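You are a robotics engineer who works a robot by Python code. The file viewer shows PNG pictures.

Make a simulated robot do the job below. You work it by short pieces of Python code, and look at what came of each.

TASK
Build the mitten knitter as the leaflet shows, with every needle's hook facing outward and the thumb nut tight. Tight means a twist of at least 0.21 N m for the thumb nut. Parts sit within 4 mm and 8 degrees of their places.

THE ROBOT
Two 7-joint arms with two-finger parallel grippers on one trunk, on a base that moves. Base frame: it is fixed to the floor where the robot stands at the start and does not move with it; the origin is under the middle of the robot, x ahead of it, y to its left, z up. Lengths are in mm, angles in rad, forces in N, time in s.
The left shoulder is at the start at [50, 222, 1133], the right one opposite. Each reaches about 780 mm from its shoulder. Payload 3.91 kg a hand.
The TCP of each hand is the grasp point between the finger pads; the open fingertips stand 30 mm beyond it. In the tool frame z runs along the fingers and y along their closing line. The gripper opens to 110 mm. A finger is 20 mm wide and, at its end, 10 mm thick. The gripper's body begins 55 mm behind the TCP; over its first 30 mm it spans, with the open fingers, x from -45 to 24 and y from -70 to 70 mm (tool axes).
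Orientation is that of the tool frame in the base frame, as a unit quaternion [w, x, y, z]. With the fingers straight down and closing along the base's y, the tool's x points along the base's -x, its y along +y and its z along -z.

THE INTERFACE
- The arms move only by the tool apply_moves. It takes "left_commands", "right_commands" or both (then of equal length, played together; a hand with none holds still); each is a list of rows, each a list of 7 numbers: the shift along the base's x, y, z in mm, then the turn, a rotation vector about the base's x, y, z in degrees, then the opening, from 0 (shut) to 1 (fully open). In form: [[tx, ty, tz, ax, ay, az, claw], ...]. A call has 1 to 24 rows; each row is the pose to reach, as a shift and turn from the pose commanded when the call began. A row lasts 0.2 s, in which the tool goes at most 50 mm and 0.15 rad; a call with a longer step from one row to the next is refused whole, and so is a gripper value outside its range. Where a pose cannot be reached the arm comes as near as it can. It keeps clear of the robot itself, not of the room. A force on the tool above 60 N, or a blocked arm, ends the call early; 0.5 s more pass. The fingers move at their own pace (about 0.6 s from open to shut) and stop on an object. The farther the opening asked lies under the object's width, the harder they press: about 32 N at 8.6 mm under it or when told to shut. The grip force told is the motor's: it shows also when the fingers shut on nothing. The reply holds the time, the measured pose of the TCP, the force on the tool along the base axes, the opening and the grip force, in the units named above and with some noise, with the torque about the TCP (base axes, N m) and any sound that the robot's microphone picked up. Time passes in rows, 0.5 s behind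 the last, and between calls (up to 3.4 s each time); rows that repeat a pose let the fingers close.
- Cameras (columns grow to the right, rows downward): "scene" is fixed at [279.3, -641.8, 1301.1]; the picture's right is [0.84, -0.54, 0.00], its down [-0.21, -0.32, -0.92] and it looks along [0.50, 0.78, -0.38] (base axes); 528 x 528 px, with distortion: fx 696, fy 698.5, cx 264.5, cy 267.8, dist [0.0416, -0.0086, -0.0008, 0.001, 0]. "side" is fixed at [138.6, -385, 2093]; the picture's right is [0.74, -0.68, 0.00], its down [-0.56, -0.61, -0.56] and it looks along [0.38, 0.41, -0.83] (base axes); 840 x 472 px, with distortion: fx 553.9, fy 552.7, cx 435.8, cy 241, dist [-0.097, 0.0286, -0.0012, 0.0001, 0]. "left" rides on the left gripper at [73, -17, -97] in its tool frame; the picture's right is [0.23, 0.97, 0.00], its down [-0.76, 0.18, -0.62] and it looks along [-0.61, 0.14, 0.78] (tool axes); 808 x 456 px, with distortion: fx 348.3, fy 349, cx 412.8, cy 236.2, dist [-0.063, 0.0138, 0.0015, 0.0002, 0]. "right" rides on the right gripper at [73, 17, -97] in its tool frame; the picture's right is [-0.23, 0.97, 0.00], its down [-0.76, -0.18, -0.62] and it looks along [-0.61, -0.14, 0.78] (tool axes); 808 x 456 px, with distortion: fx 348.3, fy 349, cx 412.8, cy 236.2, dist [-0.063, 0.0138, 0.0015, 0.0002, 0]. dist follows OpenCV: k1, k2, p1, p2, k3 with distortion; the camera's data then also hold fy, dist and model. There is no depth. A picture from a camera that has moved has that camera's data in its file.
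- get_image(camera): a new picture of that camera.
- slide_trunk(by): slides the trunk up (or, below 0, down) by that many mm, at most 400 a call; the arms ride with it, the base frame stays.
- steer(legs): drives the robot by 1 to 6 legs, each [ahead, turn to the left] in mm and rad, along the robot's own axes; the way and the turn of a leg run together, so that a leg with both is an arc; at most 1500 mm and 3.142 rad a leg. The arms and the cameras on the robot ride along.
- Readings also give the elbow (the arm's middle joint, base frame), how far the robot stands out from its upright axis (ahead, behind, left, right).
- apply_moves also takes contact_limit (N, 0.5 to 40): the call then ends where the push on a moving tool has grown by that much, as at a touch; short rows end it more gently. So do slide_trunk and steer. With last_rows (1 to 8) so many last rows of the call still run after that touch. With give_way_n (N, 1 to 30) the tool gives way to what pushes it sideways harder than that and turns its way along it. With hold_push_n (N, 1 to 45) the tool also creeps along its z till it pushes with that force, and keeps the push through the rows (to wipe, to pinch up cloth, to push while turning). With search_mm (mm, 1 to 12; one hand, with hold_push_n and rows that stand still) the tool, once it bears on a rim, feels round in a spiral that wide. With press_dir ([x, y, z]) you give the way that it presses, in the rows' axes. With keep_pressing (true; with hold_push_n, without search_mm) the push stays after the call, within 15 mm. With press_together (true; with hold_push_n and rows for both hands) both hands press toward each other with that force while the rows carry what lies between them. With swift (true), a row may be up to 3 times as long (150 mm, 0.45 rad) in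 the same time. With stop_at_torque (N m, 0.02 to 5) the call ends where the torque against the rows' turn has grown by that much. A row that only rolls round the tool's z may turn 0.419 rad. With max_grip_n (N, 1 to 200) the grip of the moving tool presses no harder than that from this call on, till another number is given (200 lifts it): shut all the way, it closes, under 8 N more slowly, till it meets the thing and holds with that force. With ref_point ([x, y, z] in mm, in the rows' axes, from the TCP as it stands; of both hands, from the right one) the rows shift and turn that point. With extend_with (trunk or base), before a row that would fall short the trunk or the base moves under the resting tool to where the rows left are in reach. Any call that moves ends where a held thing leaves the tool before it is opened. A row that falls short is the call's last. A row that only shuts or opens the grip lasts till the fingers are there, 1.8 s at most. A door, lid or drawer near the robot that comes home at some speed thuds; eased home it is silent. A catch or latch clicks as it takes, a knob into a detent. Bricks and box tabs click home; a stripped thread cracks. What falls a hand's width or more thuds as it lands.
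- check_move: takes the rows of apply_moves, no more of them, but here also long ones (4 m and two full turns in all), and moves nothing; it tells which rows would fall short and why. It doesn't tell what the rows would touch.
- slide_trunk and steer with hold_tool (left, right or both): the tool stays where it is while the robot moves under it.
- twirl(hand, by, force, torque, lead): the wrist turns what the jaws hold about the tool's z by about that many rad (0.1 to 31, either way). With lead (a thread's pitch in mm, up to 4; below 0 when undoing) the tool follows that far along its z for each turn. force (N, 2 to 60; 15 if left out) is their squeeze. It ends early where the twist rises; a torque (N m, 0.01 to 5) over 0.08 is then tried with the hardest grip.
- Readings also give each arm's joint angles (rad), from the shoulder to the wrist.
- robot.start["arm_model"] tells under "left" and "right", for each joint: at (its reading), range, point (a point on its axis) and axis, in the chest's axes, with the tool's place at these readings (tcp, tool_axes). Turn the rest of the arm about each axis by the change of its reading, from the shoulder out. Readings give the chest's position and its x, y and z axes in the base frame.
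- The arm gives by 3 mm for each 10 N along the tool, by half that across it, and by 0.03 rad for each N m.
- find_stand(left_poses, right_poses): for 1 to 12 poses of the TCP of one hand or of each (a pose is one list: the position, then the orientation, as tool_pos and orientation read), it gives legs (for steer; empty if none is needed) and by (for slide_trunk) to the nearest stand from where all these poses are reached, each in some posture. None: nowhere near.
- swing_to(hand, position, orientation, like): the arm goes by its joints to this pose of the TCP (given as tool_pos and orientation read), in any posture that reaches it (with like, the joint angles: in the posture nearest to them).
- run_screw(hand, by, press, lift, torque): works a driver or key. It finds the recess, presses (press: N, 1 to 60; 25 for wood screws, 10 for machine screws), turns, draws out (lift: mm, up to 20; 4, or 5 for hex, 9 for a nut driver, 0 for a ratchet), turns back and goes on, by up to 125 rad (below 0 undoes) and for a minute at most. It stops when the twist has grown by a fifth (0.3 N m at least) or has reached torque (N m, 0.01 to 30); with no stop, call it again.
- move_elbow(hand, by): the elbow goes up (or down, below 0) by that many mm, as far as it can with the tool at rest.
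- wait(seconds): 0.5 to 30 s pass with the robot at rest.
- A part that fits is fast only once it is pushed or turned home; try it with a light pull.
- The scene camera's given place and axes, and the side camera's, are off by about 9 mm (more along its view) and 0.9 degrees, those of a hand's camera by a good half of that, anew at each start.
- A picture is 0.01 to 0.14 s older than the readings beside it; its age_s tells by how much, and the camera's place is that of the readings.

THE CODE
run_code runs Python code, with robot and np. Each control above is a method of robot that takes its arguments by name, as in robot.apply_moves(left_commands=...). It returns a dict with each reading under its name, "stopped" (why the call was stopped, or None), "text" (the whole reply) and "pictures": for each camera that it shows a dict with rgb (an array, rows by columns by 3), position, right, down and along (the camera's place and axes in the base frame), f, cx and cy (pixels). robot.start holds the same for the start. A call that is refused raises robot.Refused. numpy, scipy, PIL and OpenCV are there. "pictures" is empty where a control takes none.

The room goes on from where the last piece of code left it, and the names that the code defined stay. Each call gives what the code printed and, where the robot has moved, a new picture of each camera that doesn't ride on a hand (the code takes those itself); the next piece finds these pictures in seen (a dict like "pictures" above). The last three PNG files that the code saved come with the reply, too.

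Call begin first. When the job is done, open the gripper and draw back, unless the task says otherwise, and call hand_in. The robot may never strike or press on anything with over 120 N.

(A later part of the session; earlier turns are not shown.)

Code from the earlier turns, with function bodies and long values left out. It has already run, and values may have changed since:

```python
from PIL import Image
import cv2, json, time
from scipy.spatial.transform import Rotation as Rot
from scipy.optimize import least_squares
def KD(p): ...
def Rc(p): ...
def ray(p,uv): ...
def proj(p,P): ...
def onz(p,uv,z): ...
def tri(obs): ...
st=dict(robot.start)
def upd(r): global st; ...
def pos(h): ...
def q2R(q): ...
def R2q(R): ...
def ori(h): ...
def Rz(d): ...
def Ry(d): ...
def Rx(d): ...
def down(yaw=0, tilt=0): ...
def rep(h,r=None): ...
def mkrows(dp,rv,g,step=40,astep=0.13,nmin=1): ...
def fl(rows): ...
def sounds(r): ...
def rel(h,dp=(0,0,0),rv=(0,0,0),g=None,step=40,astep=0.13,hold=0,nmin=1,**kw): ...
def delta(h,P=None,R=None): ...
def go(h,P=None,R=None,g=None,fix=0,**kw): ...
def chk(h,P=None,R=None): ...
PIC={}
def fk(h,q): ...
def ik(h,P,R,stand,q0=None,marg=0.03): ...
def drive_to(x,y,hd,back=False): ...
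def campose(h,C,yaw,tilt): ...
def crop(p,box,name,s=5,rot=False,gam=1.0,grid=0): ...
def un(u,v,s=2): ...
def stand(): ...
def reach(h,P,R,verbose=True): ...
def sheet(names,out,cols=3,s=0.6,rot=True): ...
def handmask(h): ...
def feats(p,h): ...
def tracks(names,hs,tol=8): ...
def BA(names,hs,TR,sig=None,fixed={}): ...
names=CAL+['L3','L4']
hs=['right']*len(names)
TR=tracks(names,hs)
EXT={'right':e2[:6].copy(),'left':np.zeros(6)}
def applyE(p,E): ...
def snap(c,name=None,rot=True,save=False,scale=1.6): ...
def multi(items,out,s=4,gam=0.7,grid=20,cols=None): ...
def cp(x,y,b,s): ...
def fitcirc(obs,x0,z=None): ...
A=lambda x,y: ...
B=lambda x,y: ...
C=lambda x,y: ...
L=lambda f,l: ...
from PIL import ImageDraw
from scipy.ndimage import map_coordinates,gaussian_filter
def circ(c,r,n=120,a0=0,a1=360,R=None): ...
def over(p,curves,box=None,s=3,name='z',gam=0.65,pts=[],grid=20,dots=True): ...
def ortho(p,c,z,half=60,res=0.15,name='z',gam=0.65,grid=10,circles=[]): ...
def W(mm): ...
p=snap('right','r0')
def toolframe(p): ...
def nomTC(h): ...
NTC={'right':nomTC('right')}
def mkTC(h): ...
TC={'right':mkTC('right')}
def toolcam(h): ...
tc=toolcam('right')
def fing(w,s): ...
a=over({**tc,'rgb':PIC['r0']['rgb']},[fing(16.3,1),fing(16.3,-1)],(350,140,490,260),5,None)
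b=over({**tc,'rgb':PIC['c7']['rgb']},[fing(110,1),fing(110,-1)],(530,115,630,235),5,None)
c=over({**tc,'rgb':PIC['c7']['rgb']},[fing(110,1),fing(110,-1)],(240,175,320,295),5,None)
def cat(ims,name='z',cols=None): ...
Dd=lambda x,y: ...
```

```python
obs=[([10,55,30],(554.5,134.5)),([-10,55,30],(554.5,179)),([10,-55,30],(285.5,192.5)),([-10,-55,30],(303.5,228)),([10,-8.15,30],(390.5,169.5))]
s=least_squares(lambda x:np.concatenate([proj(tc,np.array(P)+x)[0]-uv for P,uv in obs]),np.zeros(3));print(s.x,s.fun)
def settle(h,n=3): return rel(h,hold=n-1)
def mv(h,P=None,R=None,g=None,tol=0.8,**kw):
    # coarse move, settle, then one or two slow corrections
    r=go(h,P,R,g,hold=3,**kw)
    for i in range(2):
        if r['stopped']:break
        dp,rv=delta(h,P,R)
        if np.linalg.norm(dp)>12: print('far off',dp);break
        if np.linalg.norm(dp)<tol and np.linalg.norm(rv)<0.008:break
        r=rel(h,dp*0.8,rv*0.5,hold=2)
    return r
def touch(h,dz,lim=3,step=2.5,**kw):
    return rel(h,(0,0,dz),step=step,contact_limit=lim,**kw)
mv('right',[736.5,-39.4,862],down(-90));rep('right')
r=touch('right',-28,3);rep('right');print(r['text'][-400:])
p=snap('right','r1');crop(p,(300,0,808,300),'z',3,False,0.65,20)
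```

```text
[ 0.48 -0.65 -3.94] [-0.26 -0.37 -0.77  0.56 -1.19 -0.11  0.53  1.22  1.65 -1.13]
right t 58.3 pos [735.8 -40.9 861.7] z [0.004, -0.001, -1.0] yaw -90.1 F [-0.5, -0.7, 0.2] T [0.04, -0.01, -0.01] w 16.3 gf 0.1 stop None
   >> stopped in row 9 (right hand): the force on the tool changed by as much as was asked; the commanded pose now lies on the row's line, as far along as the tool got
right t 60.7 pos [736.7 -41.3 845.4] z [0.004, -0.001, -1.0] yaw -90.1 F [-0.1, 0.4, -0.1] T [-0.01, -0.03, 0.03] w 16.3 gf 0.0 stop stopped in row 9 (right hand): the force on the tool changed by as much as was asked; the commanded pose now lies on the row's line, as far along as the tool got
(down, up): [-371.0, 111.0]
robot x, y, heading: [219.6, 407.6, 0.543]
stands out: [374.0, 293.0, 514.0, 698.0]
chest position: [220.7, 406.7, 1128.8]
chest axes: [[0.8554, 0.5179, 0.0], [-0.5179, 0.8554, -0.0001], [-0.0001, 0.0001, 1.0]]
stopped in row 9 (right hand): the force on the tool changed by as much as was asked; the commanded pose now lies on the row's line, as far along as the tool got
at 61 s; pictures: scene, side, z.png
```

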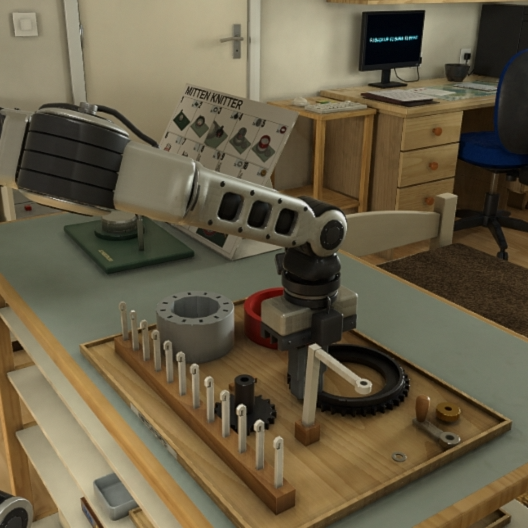

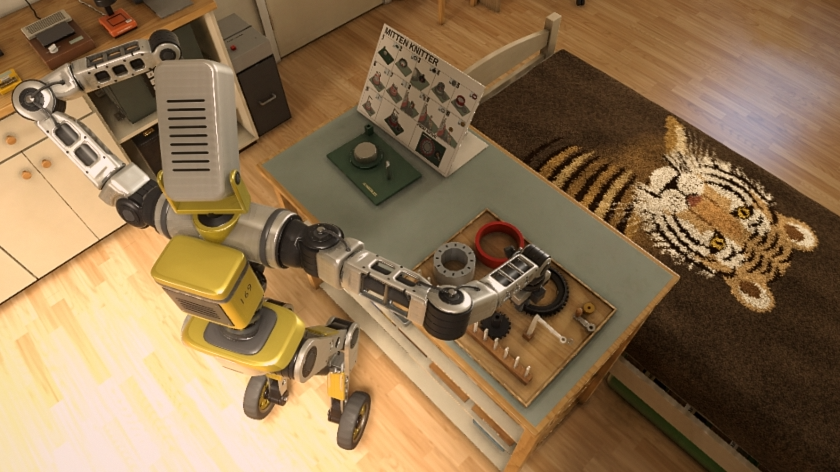

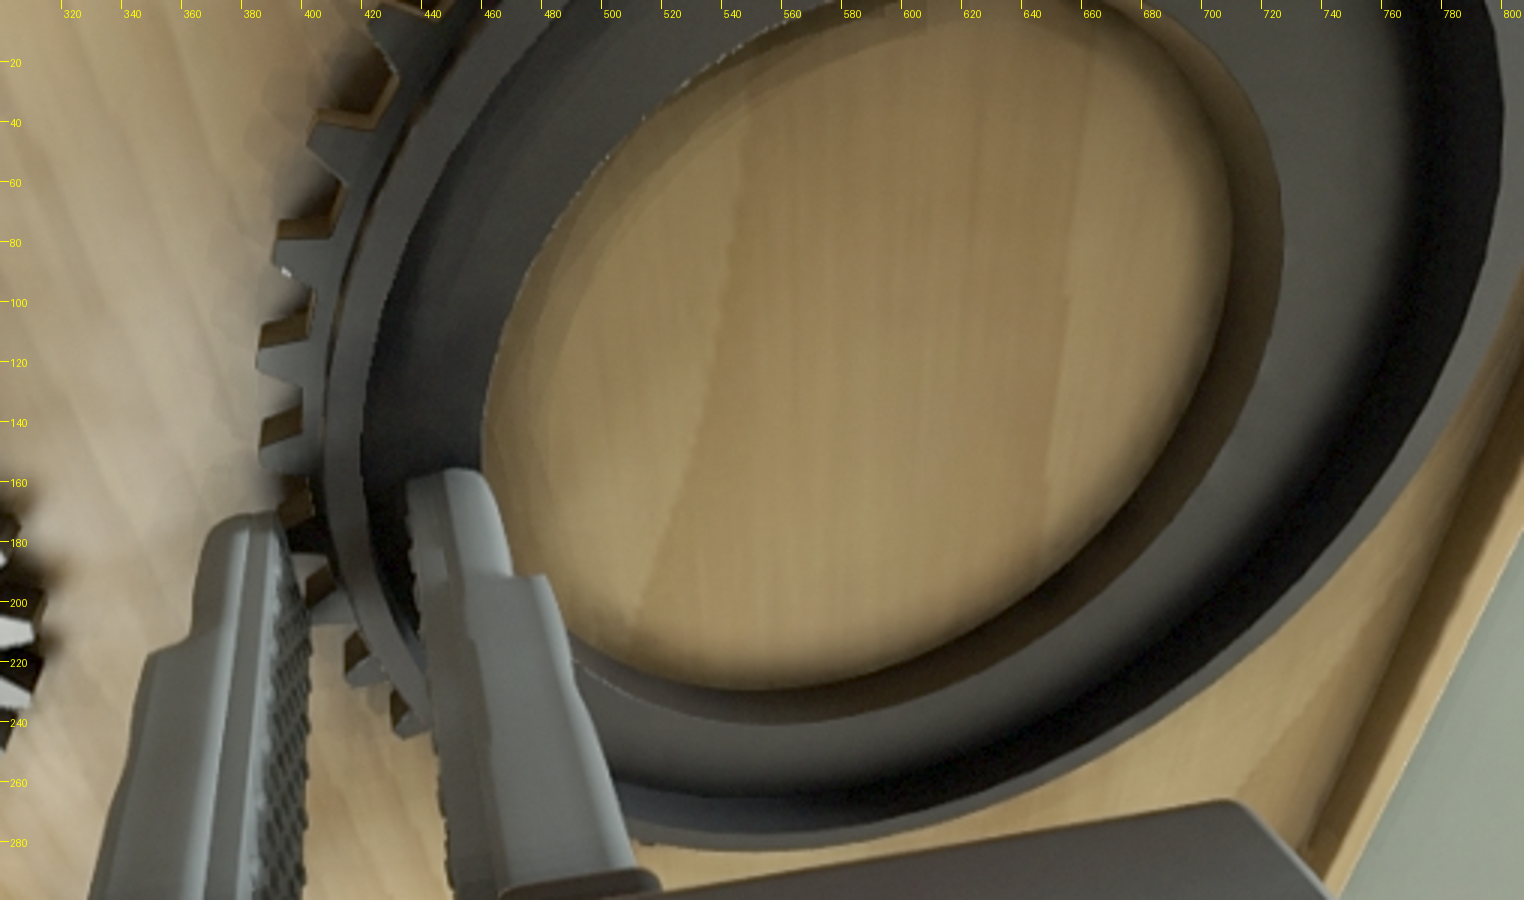

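```python
E=lambda x,y:(PIC['r1'],cp(x,y,(300,0),3))
bt=L(E,[(482,420),(525,275),(608,157),(720,60),(1200,70),(1283,235),(1230,440),(1080,600),(900,700),(760,724),(610,690)])
print('bore top',fitcirc(bt+L(Dd,[(910,240),(935,120),(1010,30),(1300,130),(1240,290),(1070,378),(950,335)])+L(C,[(1080,271),(1215,323),(940,335),(877,470)]),[800,-50,820,50]))
bb=L(E,[(1170,80),(1232,230),(1190,410),(1050,575),(880,668),(760,688),(640,670)])
for z in (804,806,808):print('bore bottom',fitcirc(bb,[800,-50,820,50],z))
for z in (812,814,816):print('bore top',fitcirc(bt,[800,-50,820,50],z))
ri=L(E,[(570,3),(450,150),(380,320),(361,450),(375,560),(660,826),(780,833),(1000,780),(1200,650),(1400,420),(1490,230),(1503,110)])
for z in (820,822,824):print('rim in',fitcirc(ri,[800,-50,820,50],z))
print(onz(*E(480,420),814),pos('right'))
```

```text
bore top (array([803.66, -37.77, 818.29,  49.78]), np.float64(0.65))
bore bottom (array([807.14, -41.05, 804.  ,  51.35]), np.float64(0.46))
bore bottom (array([806.32, -40.01, 806.  ,  50.62]), np.float64(0.46))
bore bottom (array([805.5 , -38.97, 808.  ,  49.89]), np.float64(0.45))
bore top (array([806.5 , -41.01, 812.  ,  52.46]), np.float64(0.68))
bore top (array([805.64, -39.9 , 814.  ,  51.66]), np.float64(0.67))
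bore top (array([804.78, -38.8 , 816.  ,  50.87]), np.float64(0.66))
rim in (array([806.79, -41.01, 820.  ,  69.43]), np.float64(0.88))
rim in (array([805.86, -39.84, 822.  ,  68.31]), np.float64(0.86))
rim in (array([804.94, -38.67, 824.  ,  67.2 ]), np.float64(0.85))
[755.21 -27.17 814.  ] [736.7 -41.3 845.4]
at 61 s; pictures: none, as the robot has not moved
```

```python
rel('right',(-1,2,0.5),hold=2);rep('right')
rel('right',g=0,hold=2);rep('right');g0=pos('right')
rel('right',(0,0,30),step=6,hold=2);rep('right')
upd(robot.wait(seconds=1));rep('right')
p=snap('right','r2');crop(p,(300,0,808,300),'z',2.5,False,0.65,20)
```

```text
right t 61.3 pos [736.4 -40.  844.6] z [0.004, -0.001, -1.0] yaw -90.1 F [0.6, 0.3, 0.5] T [0.0, 0.0, -0.01] w 16.3 gf 0.0 stop None
right t 62.3 pos [736.6 -40.2 844.7] z [-0.004, -0.001, -1.0] yaw -90.0 F [-1.2, 0.1, 1.0] T [0.0, -0.04, 0.0] w 4.7 gf 31.6 stop None
right t 63.8 pos [735.5 -38.7 876.6] z [0.001, 0.004, -1.0] yaw -90.0 F [1.2, -0.4, -1.7] T [0.01, 0.12, 0.04] w 4.6 gf 31.5 stop None
right t 64.8 pos [735.6 -38.6 876.4] z [0.001, 0.004, -1.0] yaw -89.9 F [0.0, -0.1, -2.0] T [-0.01, 0.06, -0.03] w 4.6 gf 31.9 stop None
at 65 s; pictures: scene, side, z.png
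```

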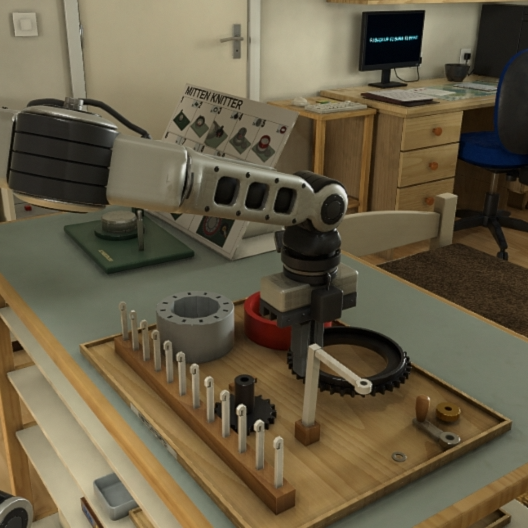

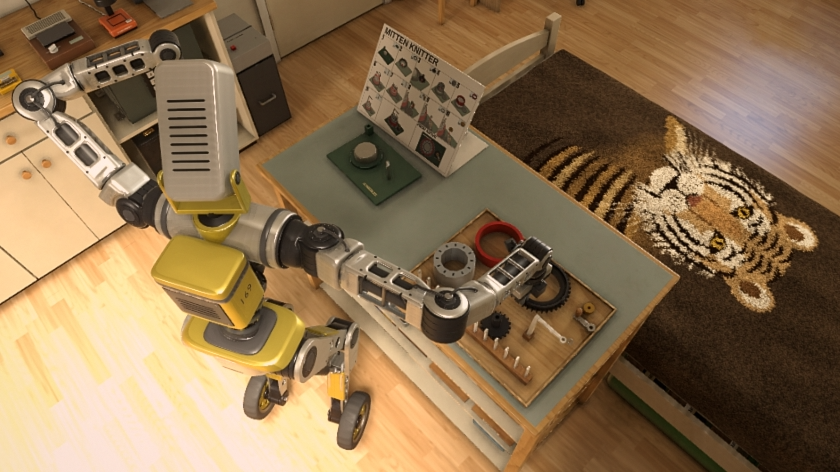

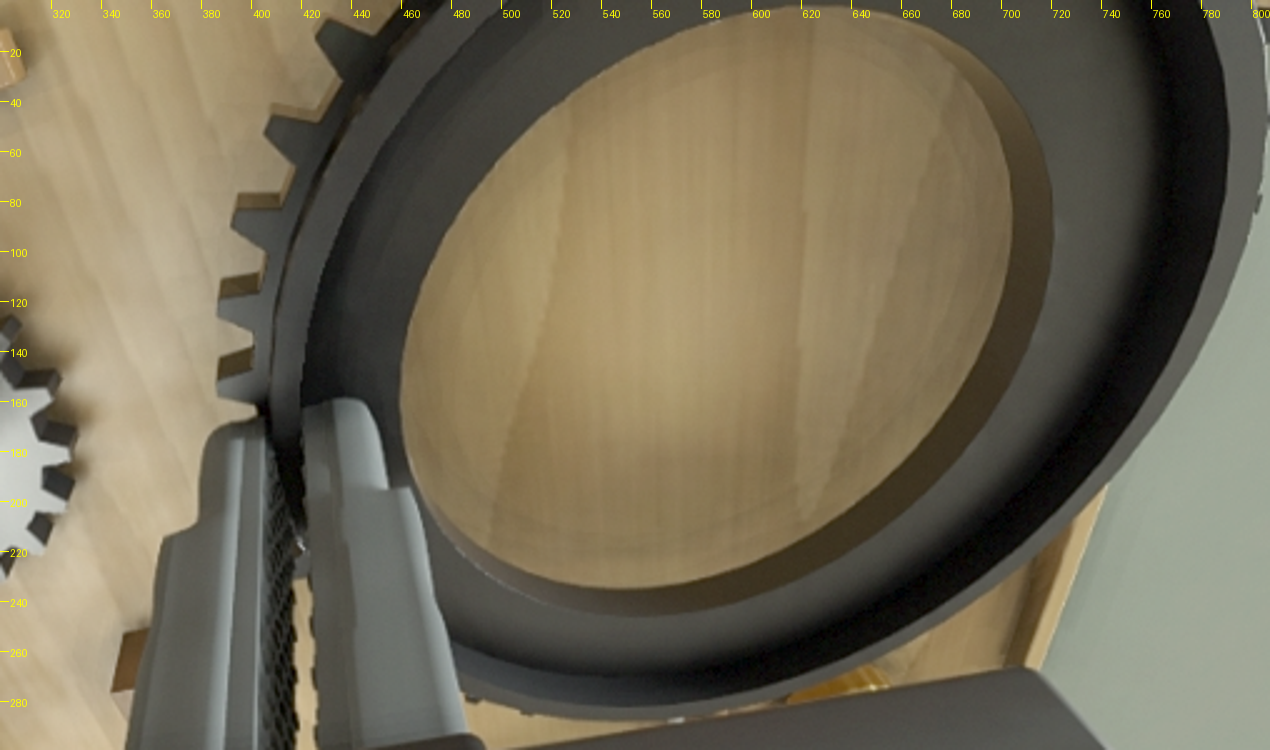

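```python
def edges(p,C3,rng,mask=None,sign=0,thr=2.0):
    img=p.setdefault('_g',gaussian_filter(255*(p['rgb']/255.)**0.6,(0.7,0.7,0)))
    uv=proj(p,C3);t=np.gradient(uv,axis=0);n=np.c_[t[:,1],-t[:,0]];n/=np.linalg.norm(n,axis=1)[:,None]+1e-9
    s=np.arange(-rng-.5,rng+.51,0.25);Pp=uv[:,None]+s[None,:,None]*n[:,None]
    H,Wd=img.shape[:2];ok=(Pp[...,0].min(1)>1)&(Pp[...,0].max(1)<Wd-2)&(Pp[...,1].min(1)>1)&(Pp[...,1].max(1)<H-2)
    if mask is not None: ok&=mask[np.clip(uv[:,1],0,H-1).astype(int),np.clip(uv[:,0],0,Wd-1).astype(int)]>0
    v=np.stack([map_coordinates(img[...,c],[Pp[...,1],Pp[...,0]],order=1,mode='nearest') for c in range(3)],2)
    d=v[:,4:]-v[:,:-4];g=np.linalg.norm(d,axis=2)/1.73;sc=s[2:-2]
    if sign:g=g*(np.sign(d.sum(2))==sign)
    k=g.argmax(1);ok&=(g.max(1)>thr)&(k>0)&(k<g.shape[1]-1)
    w=np.clip(g-0.6*g.max(1)[:,None],0,None)*(abs(sc[None]-sc[k][:,None])<1.3);off=(w*sc).sum(1)/(w.sum(1)+1e-9)
    return uv+off[:,None]*n,n,ok
def edgefit(items,x0,rngs=(6,3,2),prior=None,show=None,s=3,box=None,quiet=False):
    # items: list of (picture, fun(x)->list of curves, mask)
    x=np.array(x0,float);x00=x.copy();pr=np.full(len(x),1e3) if prior is None else np.array(prior,float)
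    for rng in rngs:
        Eg=[[edges(p,c,rng,m) for c in f(x)] for p,f,m in items]
        def res(x,pw=True):
            r=[((proj(p,c)-e[0])*e[1]).sum(1)[e[2]] for (p,f,m),Es in zip(items,Eg) for c,e in zip(f(x),Es)]
            return np.concatenate(r+([(x-x00)/pr] if pw else []))
        x=least_squares(res,x,loss='cauchy',f_scale=max(0.4,rng/4)).x
    r=res(x,False)
    if not quiet:print('fit',x,'n',len(r),'med px',np.median(abs(r)).round(2))
    if show:
        cat([over(p,f(x),box,s,None) for p,f,m in items],show)
    return x
def polymask(*polys):
    m=np.full((456,808),255,np.uint8)
    for q in polys:cv2.fillPoly(m,[np.array(q,np.int32)],0)
    return m
BODY=[(90,456),(145,345),(712,260),(808,350),(808,456)]
def fingmask(w,h='right'):
    t=toolcam(h);polys=[BODY if h=='right' else [(25,456),(128,308),(742,388),(790,456)]]
    for sg in(1,-1):
        Pp=np.array([[x,sg*(w/2+y),z] for x in(-11,11) for y,z in[(-.5,29),(11,29),(19,8),(-.5,-50),(22,-50)]],float)
        polys.append(cv2.convexHull(proj(t,Pp).astype(np.int32))[:,0])
    return polymask(*polys)
def tiltR(a,b):return Rot.from_rotvec(np.radians([a,b,0]))
def ringm(x):
    R=tiltR(x[3],x[4]);c=x[:3];up=R.apply([0,0,1])
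    return [circ(c+up*x[5],50.6,90,R=R),circ(c,50.6,45,-150,20,R=R),circ(c+up*x[6],x[7],90,R=R)]
p=PIC['r1'];x1=edgefit([(p,ringm,fingmask(16))],[805.3,-39,806,0,0,9.5,17.5,67.3],prior=[9,9,9,.01,.01,9,9,9])
p=PIC['r2'];x2=edgefit([(p,ringm,fingmask(4.6))],[805.3,-39,835,0,2,*x1[5:]],rngs=(8,5,3,2),prior=[9,9,9,9,9,.01,.01,.01],show='z',s=2.5)
print(toolframe(p)[0],pos('right'))
```

```text
fit [804.65 -37.77 808.41   0.     0.     9.16  17.86  66.51] n 154 med px 0.14
fit [802.53 -39.6  836.38   0.26   0.31   9.16  17.86  66.51] n 167 med px 0.17
box (405, 0, 805, 297) s 2.5
[734.57 -39.09 874.88] [735.6 -38.6 876.4]
at 65 s; pictures: z.png
```

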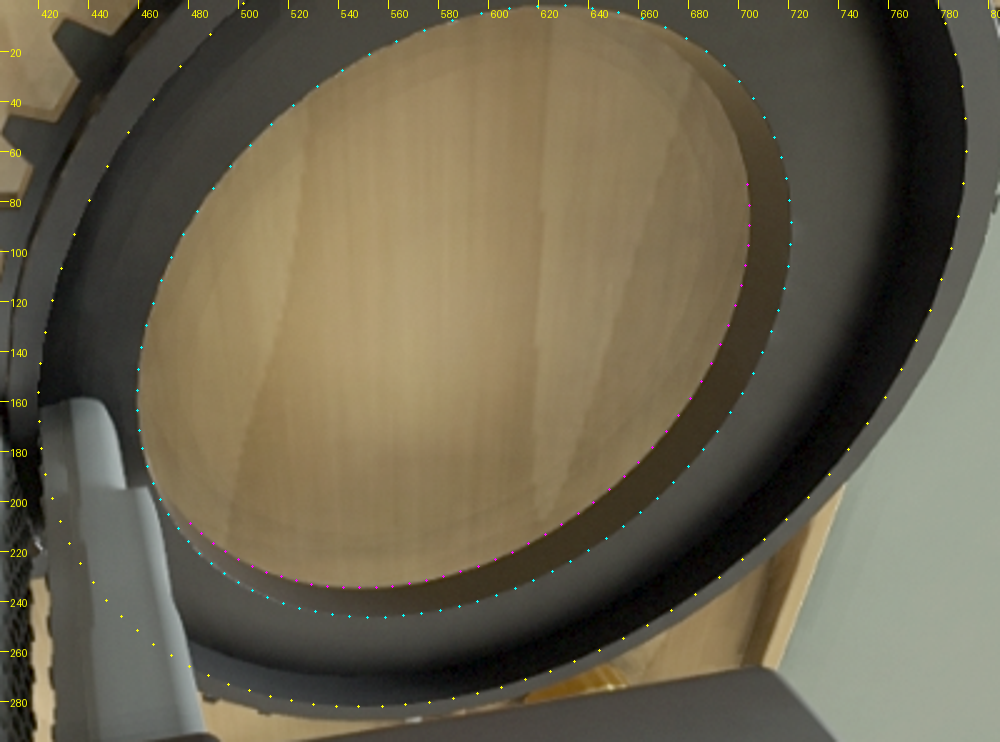

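```python
for n,p in PIC.items():
    if 'nom' in p and 'tp' in p:
        R=p['tR'].as_matrix();print(n,R.T@(p['nom'][0]-p['tp']),np.degrees(Rot.from_matrix((p['nom'][1]@R)@NTC['right'][1].T).as_rotvec()),p['age_s'])
```

```text
L3 [ 73.36  14.76 -95.93] [0.04 0.09 0.03] 0.038
L4 [ 72.36  17.53 -97.61] [0.   0.04 0.11] 0.029
B0 [ 73.24  18.59 -95.75] [ 0.08  0.05 -0.08] 0.051
c0 [ 71.93  16.34 -96.86] [-0.04  0.03 -0.04] 0.052
c1 [ 70.72  18.88 -98.72] [0.12 0.18 0.03] 0.054
c2 [ 72.59  16.88 -97.94] [ 0.01  0.23 -0.13] 0.055
c3 [ 73.84  17.33 -96.26] [ 0.09  0.03 -0.07] 0.025
c4 [ 71.36  17.84 -98.5 ] [ 0.04 -0.01  0.  ] 0.027
c5 [ 71.49  17.26 -97.88] [-0.05  0.15 -0.06] 0.029
c6 [ 74.19  16.88 -97.04] [-0.03 -0.03  0.  ] 0.031
c7 [ 74.38  17.1  -95.88] [-0.12  0.06 -0.  ] 0.033
c8 [ 73.64  16.99 -95.79] [0.09 0.21 0.02] 0.035
c9 [ 72.33  18.16 -96.98] [-0.04  0.06  0.08] 0.037
t0 [ 72.86  17.66 -97.92] [-0.14 -0.03 -0.07] 0.04
t1 [ 73.66  17.95 -97.52] [0.09 0.01 0.07] 0.042
t2 [ 72.19  16.08 -95.64] [0.02 0.02 0.04] 0.043
t3 [ 70.61  16.36 -98.09] [-0.04  0.02 -0.01] 0.045
r0 [ 73.82  16.84 -96.59] [ 0.08 -0.02 -0.04] 0.049
r1 [ 73.68  16.41 -98.34] [0.09 0.22 0.03] 0.036
r2 [ 72.28  16.34 -95.97] [ 0.02  0.25 -0.08] 0.023
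at 65 s; pictures: none, as the robot has not moved
```

```python
import copy
def variant(mode):
    ns=[]
    for n in names:
        p=PIC[n];c,r=p['nom'];R=r.T@NTC['right'][1]
        if mode==1:c=p['tp']+R@NTC['right'][0]
        if mode==2:R=p['tR'].as_matrix();c=p['tp']+R@NTC['right'][0];r=NTC['right'][1]@R.T
        if mode==3:c=(c+p['tp']+R@NTC['right'][0])/2
        PIC['v_'+n]=dict(position=c,right=r[0],down=r[1],along=r[2]);ns.append('v_'+n)
    return ns
for mode in (0,1,2,3):
    ns=variant(mode);print('mode',mode);BA(ns,hs,TR);ee,_=BA(ns,hs,TR,sig=(0.7,3));print(ee[12:].reshape(-1,6).std(0))
for n in ns:del PIC[n]
```

```text
mode 0
median px 0.639 per view [(274, 0.69), (271, 0.81), (222, 1.85), (192, 0.36), (319, 0.46), (174, 2.9), (303, 1.43), (282, 0.27), (74, 1.42), (230, 0.97), (261, 0.24), (313, 0.28), (315, 0.51)]
ext [[-0.95  0.54  0.75  0.72  2.58 -7.88]
 [ 0.    0.    0.    0.    0.    0.  ]] sd [ 0.07  0.07  0.04  0.21  0.18  0.14 10.   10.   10.   20.   20.   20.  ]
median px 0.148 per view [(274, 0.14), (271, 0.15), (222, 0.16), (192, 0.15), (319, 0.13), (174, 0.15), (303, 0.15), (282, 0.17), (74, 0.16), (230, 0.16), (261, 0.17), (313, 0.12), (315, 0.13)]
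ext [[-3.17  1.51  0.16  3.   -1.74 -5.89]
 [ 0.    0.    0.    0.    0.    0.  ]] sd [ 0.61  0.79  0.81  1.84  2.12  1.95 10.   10.   10.   20.   20.   20.  ]
[0.56 0.53 0.51 1.03 1.33 0.81]
mode 1
median px 0.523 per view [(274, 1.0), (271, 0.7), (222, 1.44), (192, 0.24), (319, 0.19), (174, 0.29), (303, 0.22), (282, 0.44), (74, 1.74), (230, 1.04), (261, 0.72), (313, 0.7), (315, 0.72)]
ext [[-1.    1.1  -0.63  1.26  1.91 -0.09]
 [ 0.    0.    0.    0.    0.    0.  ]] sd [ 0.06  0.07  0.03  0.17  0.17  0.11 10.   10.   10.   20.   20.   20.  ]
median px 0.147 per view [(274, 0.15), (271, 0.15), (222, 0.16), (192, 0.15), (319, 0.13), (174, 0.15), (303, 0.14), (282, 0.17), (74, 0.16), (230, 0.16), (261, 0.17), (313, 0.12), (315, 0.13)]
ext [[-2.47  0.92  0.53  1.93 -2.67 -4.34]
 [ 0.    0.    0.    0.    0.    0.  ]] sd [ 0.62  0.79  0.82  1.84  2.11  2.   10.   10.   10.   20.   20.   20.  ]
[0.58 0.48 0.28 1.13 0.93 0.66]
mode 2
median px 0.445 per view [(274, 0.89), (271, 0.36), (222, 1.91), (192, 0.27), (319, 0.27), (174, 0.22), (303, 0.23), (282, 0.46), (74, 2.55), (230, 0.43), (261, 1.22), (313, 0.39), (315, 1.16)]
ext [[-2.08  2.08 -1.36 -0.48 -0.13 -1.61]
 [ 0.    0.    0.    0.    0.    0.  ]] sd [ 0.07  0.07  0.03  0.16  0.18  0.11 10.   10.   10.   20.   20.   20.  ]
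median px 0.148 per view [(274, 0.15), (271, 0.15), (222, 0.16), (192, 0.15), (319, 0.13), (174, 0.15), (303, 0.14), (282, 0.17), (74, 0.17), (230, 0.16), (261, 0.17), (313, 0.12), (315, 0.13)]
ext [[-2.56  0.89  0.6   2.07 -1.96 -4.92]
 [ 0.    0.    0.    0.    0.    0.  ]] sd [ 0.62  0.79  0.82  1.84  2.11  1.98 10.   10.   10.   20.   20.   20.  ]
[0.59 0.49 0.28 1.51 1.09 0.94]
mode 3
median px 0.392 per view [(274, 0.4), (271, 0.54), (222, 0.36), (192, 0.21), (319, 0.71), (174, 0.46), (303, 0.56), (282, 0.37), (74, 0.23), (230, 0.76), (261, 0.3), (313, 0.21), (315, 0.37)]
ext [[-2.02  0.59  0.09  2.74  0.58 -3.46]
 [ 0.    0.    0.    0.    0.    0.  ]] sd [ 0.06  0.06  0.03  0.16  0.15  0.1  10.   10.   10.   20.   20.   20.  ]
median px 0.147 per view [(274, 0.15), (271, 0.15), (222, 0.16), (192, 0.15), (319, 0.13), (174, 0.15), (303, 0.15), (282, 0.18), (74, 0.17), (230, 0.16), (261, 0.17), (313, 0.12), (315, 0.13)]
ext [[-2.95  1.17  0.28  2.56 -2.23 -5.82]
 [ 0.    0.    0.    0.    0.    0.  ]] sd [ 0.61  0.79  0.81  1.84  2.11  1.95 10.   10.   10.   20.   20.   20.  ]
[0.31 0.22 0.32 0.7  1.29 0.75]
at 65 s; pictures: none, as the robot has not moved
```

```python
ns=variant(3);e2,X2=BA(ns,hs,TR,sig=(0.35,1.2));EXT['right']=e2[:6].copy();TC['right']=mkTC('right');tc=toolcam('right')
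for n in ns:del PIC[n]
def fixp(p,E=None):
    h=p.setdefault('h','right')
    if 'raw' not in p:p['raw']=p['nom'] if 'nom' in p else (np.array(p['position'],float),Rot.from_matrix(Rc(p)).as_matrix())
    c,r=p['raw']
    if h in NTC:
        R=r.T@NTC[h][1];c=(c+p['tp']+R@NTC[h][0])/2
    p['nom']=(c,r);return applyE(p,EXT[h] if E is None else E)
for n,p in PIC.items():
    if 'tp' in p: fixp(p, e2[:6]+e2[12:].reshape(-1,6)[names.index(n)] if n in names else None)
def snap(c,name=None):
    p=robot.get_image(camera=c)['pictures'][c]
    if c in('left','right'):
        p['tp']=pos(c).copy();p['tR']=ori(c);p['q']=list(st[c+'_joint angles']);p['stand']=stand();p['h']=c;p['w']=st[c+'_gripper_width'];fixp(p)
    PIC[name or c]=p;return p
def poly12(c,r,a0,n=6):
    V=circ(c,r,13,a0,a0+360);t=np.linspace(0.15,0.85,n)[:,None];return [V[i]*(1-t)+V[i+1]*t for i in range(12)]
HM=handmask('right')
hubx=edgefit([(PIC[n],lambda x:poly12(x[:3],x[3],x[4]),HM) for n in ['B0','c0','c1','c4','c7','c8','c9']],[758.6,630.3,851.7,32.9,-1.8],rngs=(2,1.5,1))
stepx=edgefit([(PIC[n],lambda x:[circ(x[:3],x[3])],HM) for n in ['B0','c0','c1','c2','c4','c7','c8','c9']],[758.6,630.3,826.7,50],rngs=(2,1.5,1))
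rel('right',(0,0,120),step=20)
go('right',[700,330,1000],step=25)
mv('right',[690,630.3,905],down(-90),step=25);rep('right');print(st['right_joint angles'])
p=snap('right','r3');over(p,poly12(hubx[:3],hubx[3],hubx[4])+[circ(stepx[:3],stepx[3])],(300,0,808,300),2.5)
```

```text
median px 0.147 per view [(274, 0.15), (271, 0.15), (222, 0.16), (192, 0.15), (319, 0.13), (174, 0.15), (303, 0.15), (282, 0.17), (74, 0.16), (230, 0.16), (261, 0.17), (313, 0.12), (315, 0.13)]
ext [[-2.63  1.2   0.41  2.4  -2.1  -4.58]
 [ 0.    0.    0.    0.    0.    0.  ]] sd [ 0.34  0.43  0.45  0.86  1.02  1.02 10.   10.   10.   20.   20.   20.  ]
fit [758.65 630.8  851.05  33.19  -1.67] n 427 med px 0.19
fit [758.52 630.9  826.33  49.97] n 534 med px 0.25
right t 74.8 pos [687.8 629.9 906.2] z [0.011, -0.014, -1.0] yaw -91.1 F [-0.3, -22.8, 9.2] T [-1.27, -0.57, -1.35] w 8.8 gf 32.2 stop None
[1.375, 0.234, -1.368, 1.236, -1.813, 1.672, -0.035]
box (300, 0, 808, 300) s 2.5
at 75 s; pictures: scene, side, z.png
```

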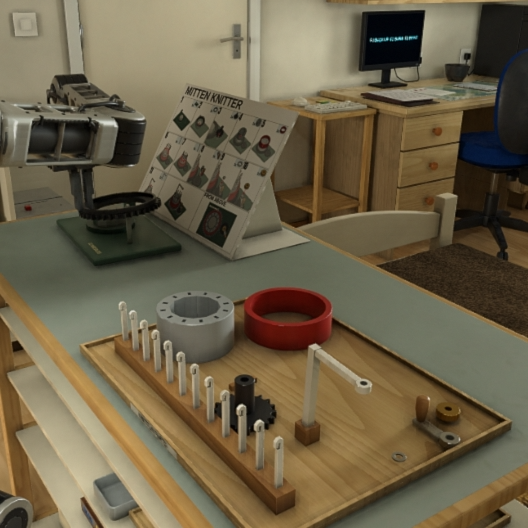

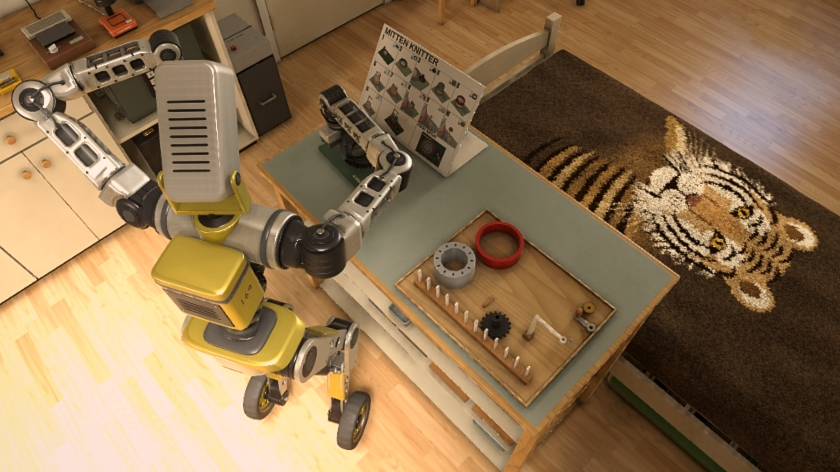

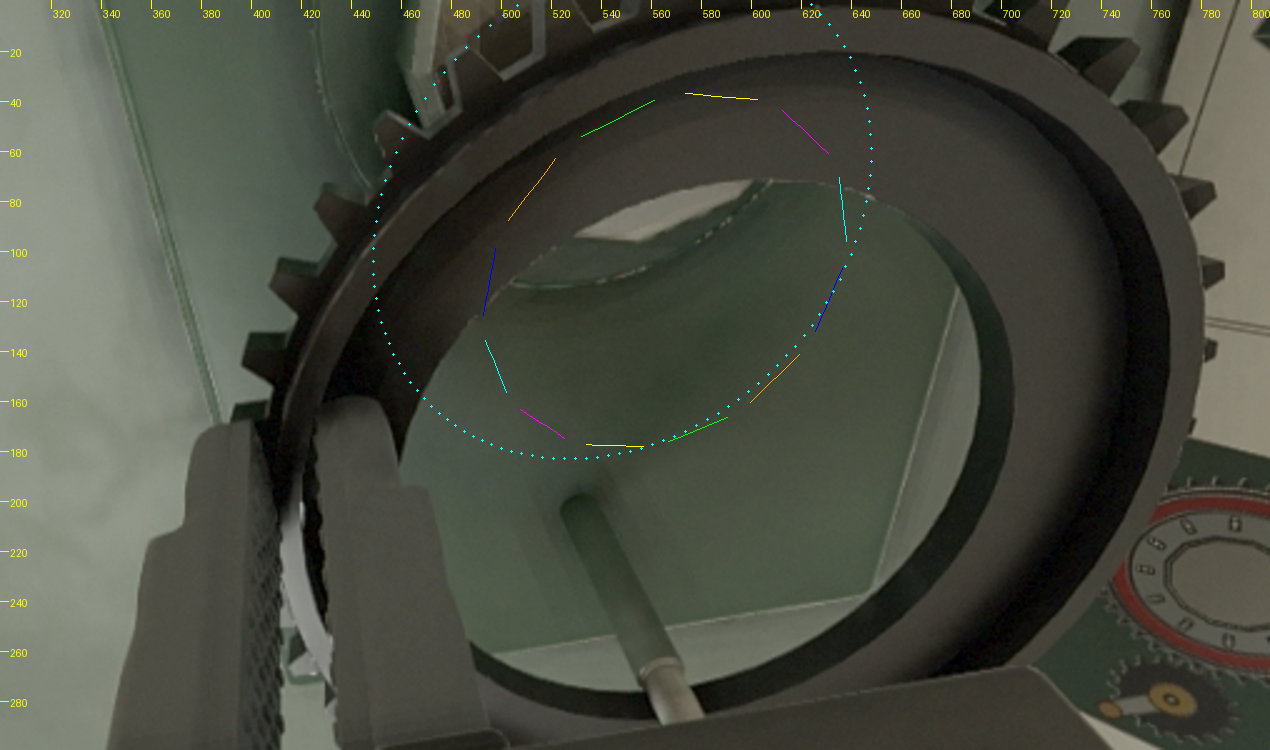

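```python
a=crop(seen['scene'],(40,170,210,280),None,5,False,0.7);
for i in range(4):
    rel('right',(0,-2.5,0),hold=1);rep('right')
    if abs(st['right_wrist_force'][1])<2:break
p=snap('right','r4');ps=snap('scene','s4')
cat([a,crop(ps,(40,170,210,280),None,5,False,0.7)],'z2')
crop(p,(300,0,808,300),'z',2.5,False,0.65,20)
```

```text
right t 75.5 pos [687.5 628.6 907.3] z [0.011, -0.011, -1.0] yaw -90.6 F [0.2, -17.1, 9.2] T [-1.15, -0.6, -1.07] w 8.8 gf 32.1 stop None
right t 76.0 pos [687.  628.2 907.4] z [0.011, -0.006, -1.0] yaw -90.3 F [-0.3, -15.5, 9.0] T [-1.17, -0.61, -0.95] w 8.8 gf 31.7 stop None
right t 76.6 pos [687.8 627.9 906.4] z [0.007, -0.001, -1.0] yaw -89.5 F [0.8, -12.2, 9.6] T [-1.05, -0.59, -0.76] w 8.8 gf 31.7 stop None
right t 77.2 pos [686.9 626.2 905.6] z [-0.001, 0.007, -1.0] yaw -89.5 F [-1.2, -11.0, 6.7] T [-0.73, -0.37, -0.7] w 8.8 gf 32.3 stop None
at 77 s; pictures: scene, side, z2.png, z.png
```

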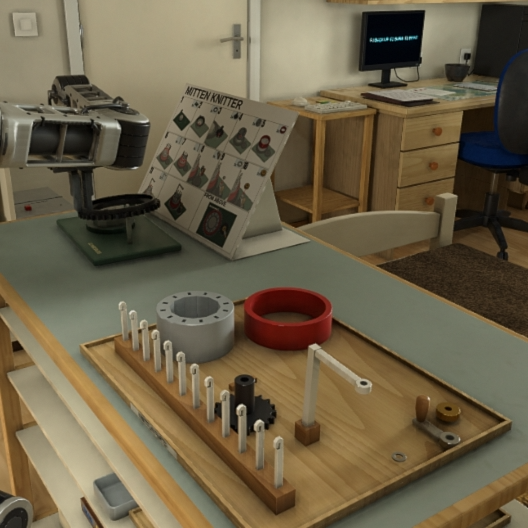

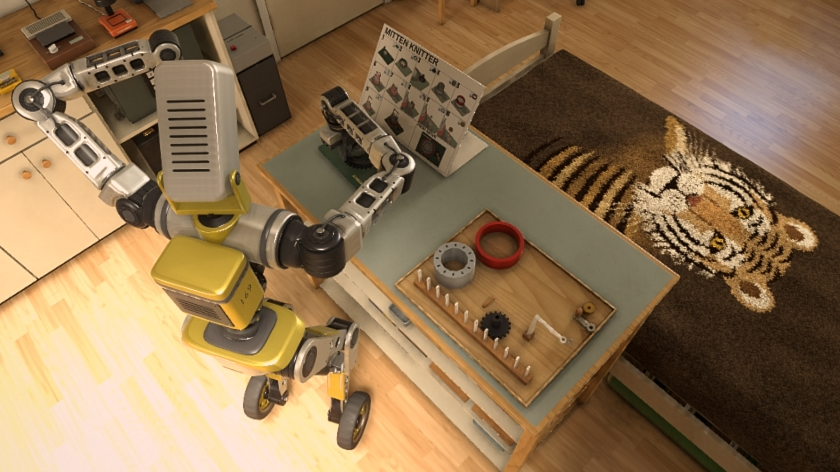

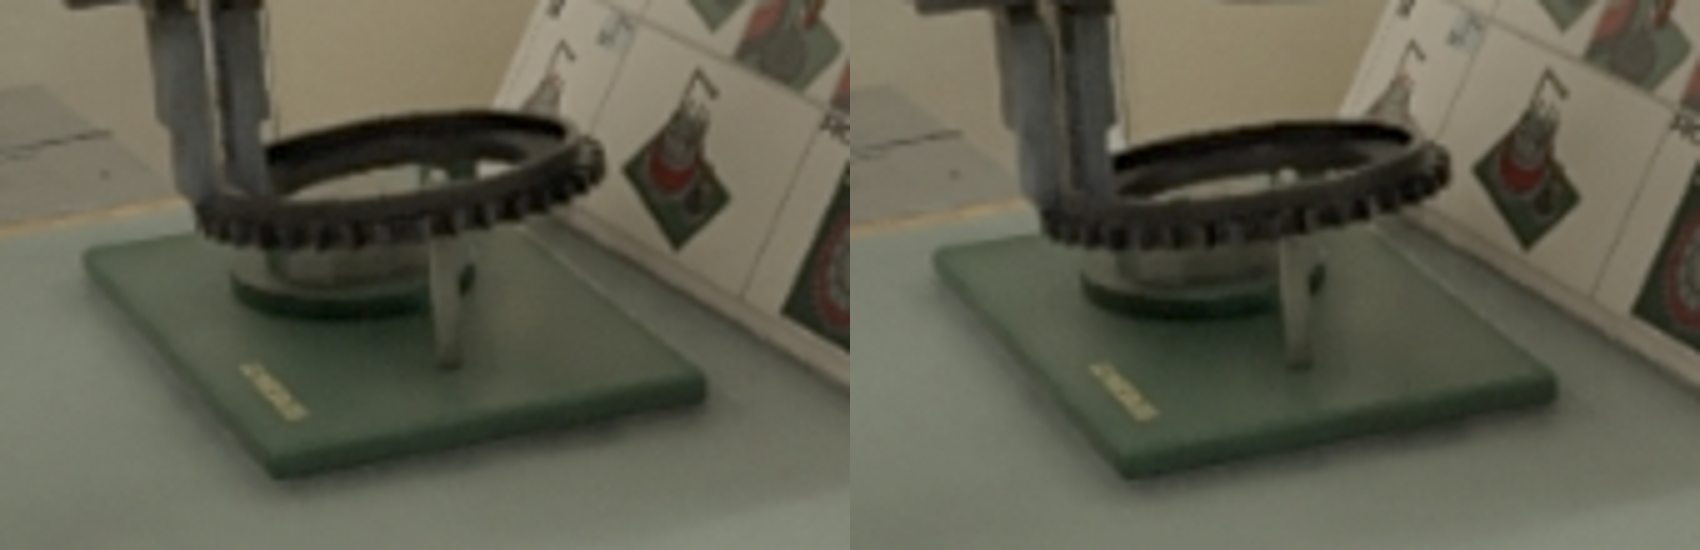

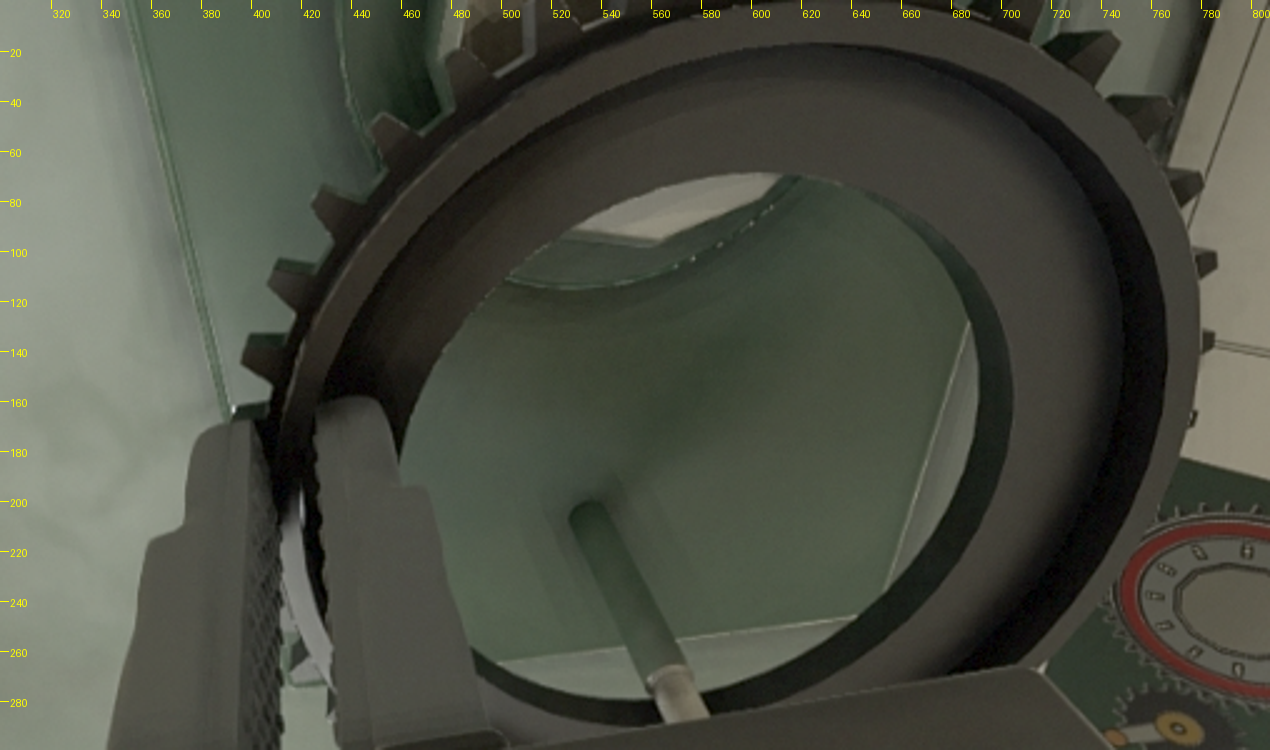

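```python
for i in range(12):
    rel('right',(0,-2.5,0.4),hold=0);rep('right')
    if abs(st['right_wrist_force'][1])<1.5:break
p=snap('right','r4');ps=snap('scene','s4')
crop(ps,(40,170,210,280),'z2',5,False,0.7)
crop(p,(300,0,808,300),'z',2.5,False,0.65,20)
```

```text
right t 77.8 pos [686.4 624.1 902.4] z [-0.013, 0.018, -1.0] yaw -89.3 F [-1.7, -8.6, 0.8] T [-0.4, -0.03, -0.69] w 8.4 gf 31.8 stop None
right t 78.3 pos [685.7 621.1 902.9] z [-0.014, 0.02, -1.0] yaw -89.2 F [-1.1, -7.2, 0.6] T [-0.33, 0.01, -0.64] w 7.6 gf 31.7 stop None
right t 78.9 pos [686.3 619.5 903.7] z [-0.019, 0.024, -1.0] yaw -89.0 F [-2.3, -6.1, 0.6] T [-0.24, 0.02, -0.54] w 6.7 gf 32.2 stop None
right t 79.6 pos [686.2 617.5 903.9] z [-0.019, 0.027, -0.999] yaw -88.9 F [-1.7, -5.4, -0.1] T [-0.21, 0.02, -0.4] w 6.3 gf 32.2 stop None
right t 80.1 pos [685.2 614.5 902.3] z [-0.019, 0.029, -0.999] yaw -88.5 F [-0.5, -4.2, 0.3] T [-0.14, 0.06, -0.24] w 5.9 gf 32.4 stop None
right t 80.7 pos [684.8 612.7 903.4] z [-0.017, 0.031, -0.999] yaw -88.4 F [-0.7, -3.1, -0.4] T [-0.1, 0.07, -0.25] w 5.8 gf 31.9 stop None
right t 81.2 pos [685.5 610.4 903.3] z [-0.017, 0.031, -0.999] yaw -88.4 F [-0.5, -4.0, -1.7] T [-0.07, 0.06, -0.21] w 5.4 gf 31.8 stop None
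right t 81.7 pos [684.9 607.6 904.5] z [-0.019, 0.032, -0.999] yaw -88.4 F [-0.8, -3.2, -0.7] T [-0.06, 0.04, -0.21] w 4.8 gf 32.1 stop None
right t 82.2 pos [685.6 605.8 904.8] z [-0.022, 0.035, -0.999] yaw -88.0 F [-0.6, -0.7, -1.0] T [-0.01, 0.15, -0.09] w 4.8 gf 32.1 stop None
at 82 s; pictures: scene, side, z2.png, z.png
```

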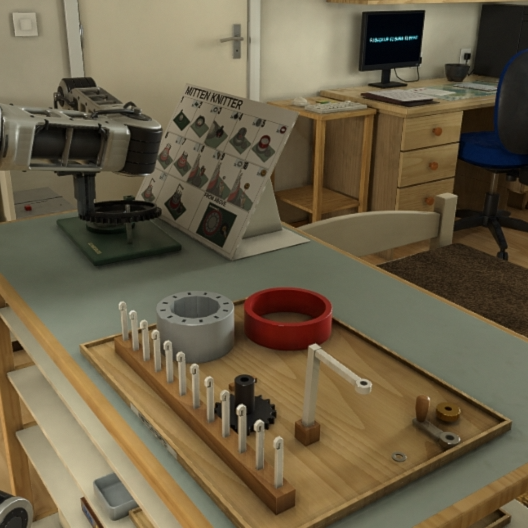

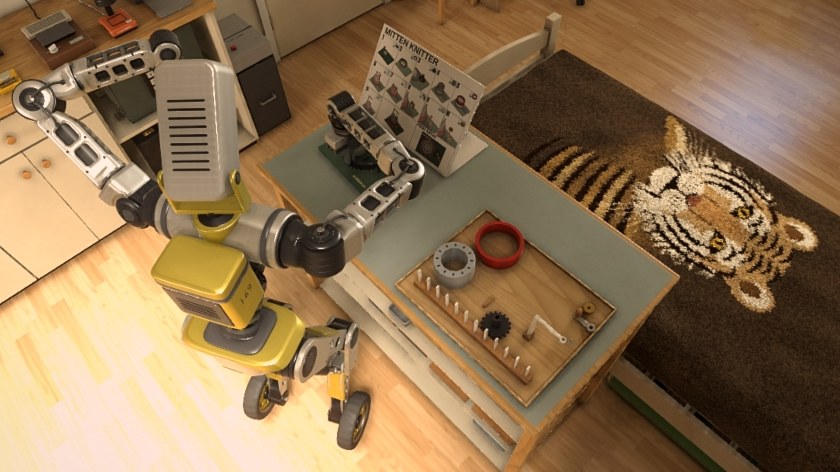

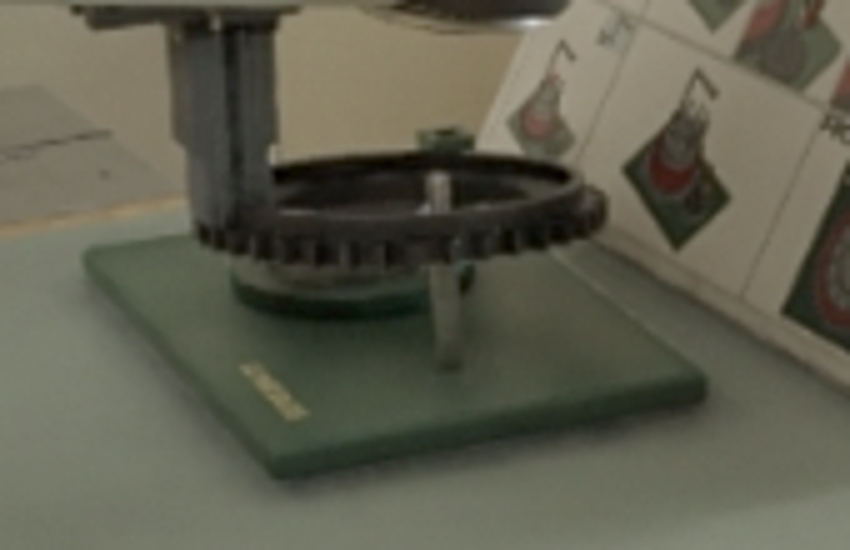

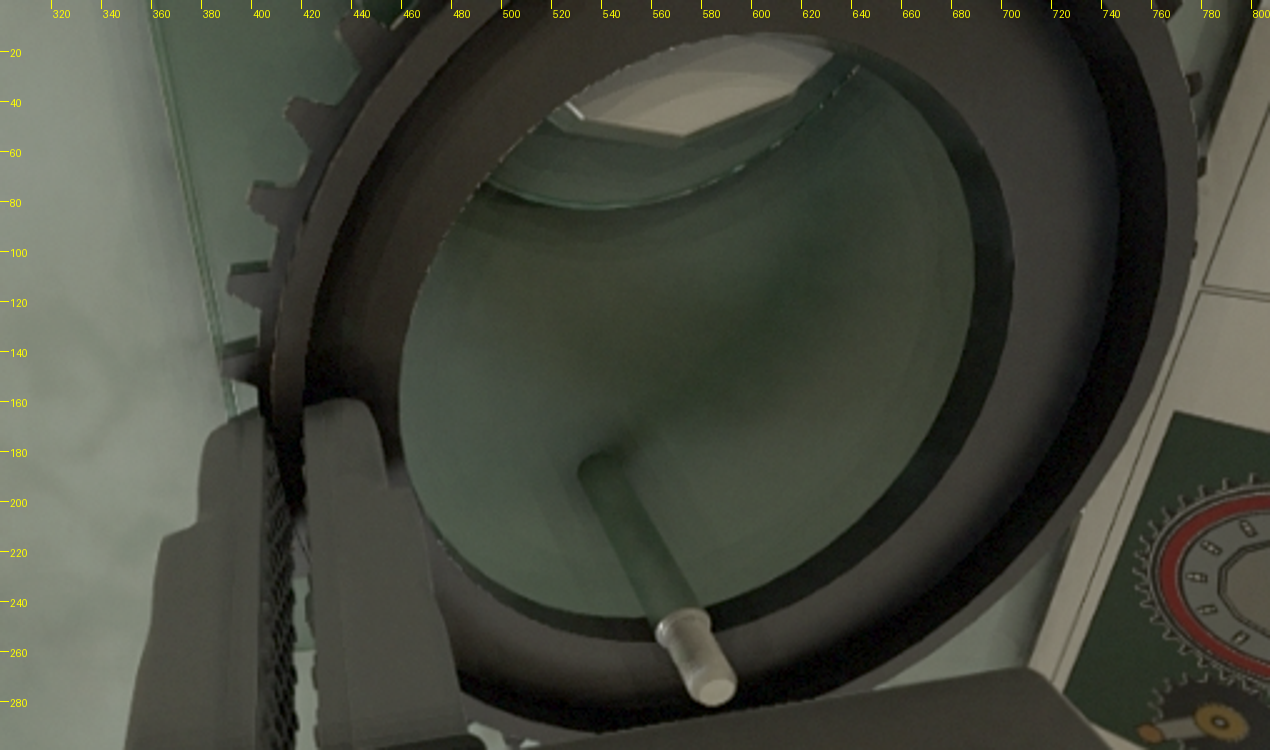

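```python
rel('right',(0,-8,0),step=3);rep('right')
r=rel('right',(0,0,55),step=5,contact_limit=5);rep('right')
if not r['stopped']:
    mv('right',[690,660,960],down(-90),step=15);rep('right')
p=snap('right','r5');crop(p,(200,0,808,320),'z',2.5,False,0.65,20)
x2=edgefit([(p,ringm,fingmask(4.6))],[756,660,915,0,5,*x1[5:]],rngs=(14,8,5,3,2),prior=[9,9,9,9,9,.01,.01,.01],show='z2',s=2)
```

```text
right t 83.1 pos [685.3 599.1 906.4] z [-0.022, 0.035, -0.999] yaw -87.9 F [-0.1, 0.6, -2.1] T [0.01, 0.12, -0.01] w 4.9 gf 32.0 stop None
right t 85.7 pos [685.6 599.9 961.2] z [-0.022, 0.035, -0.999] yaw -87.9 F [0.5, 1.0, -1.6] T [0.0, 0.12, 0.0] w 4.9 gf 32.1 stop None
right t 88.8 pos [691.2 659.5 959.5] z [0.001, 0.004, -1.0] yaw -89.8 F [0.1, -0.7, -1.4] T [-0.01, 0.1, 0.01] w 4.9 gf 31.5 stop None
fit [759.13 654.31 908.56  -7.57   2.72   9.16  17.86  66.51] n 114 med px 0.24
box (406, 0, 761, 295) s 2
at 89 s; pictures: scene, side, z.png, z2.png
```

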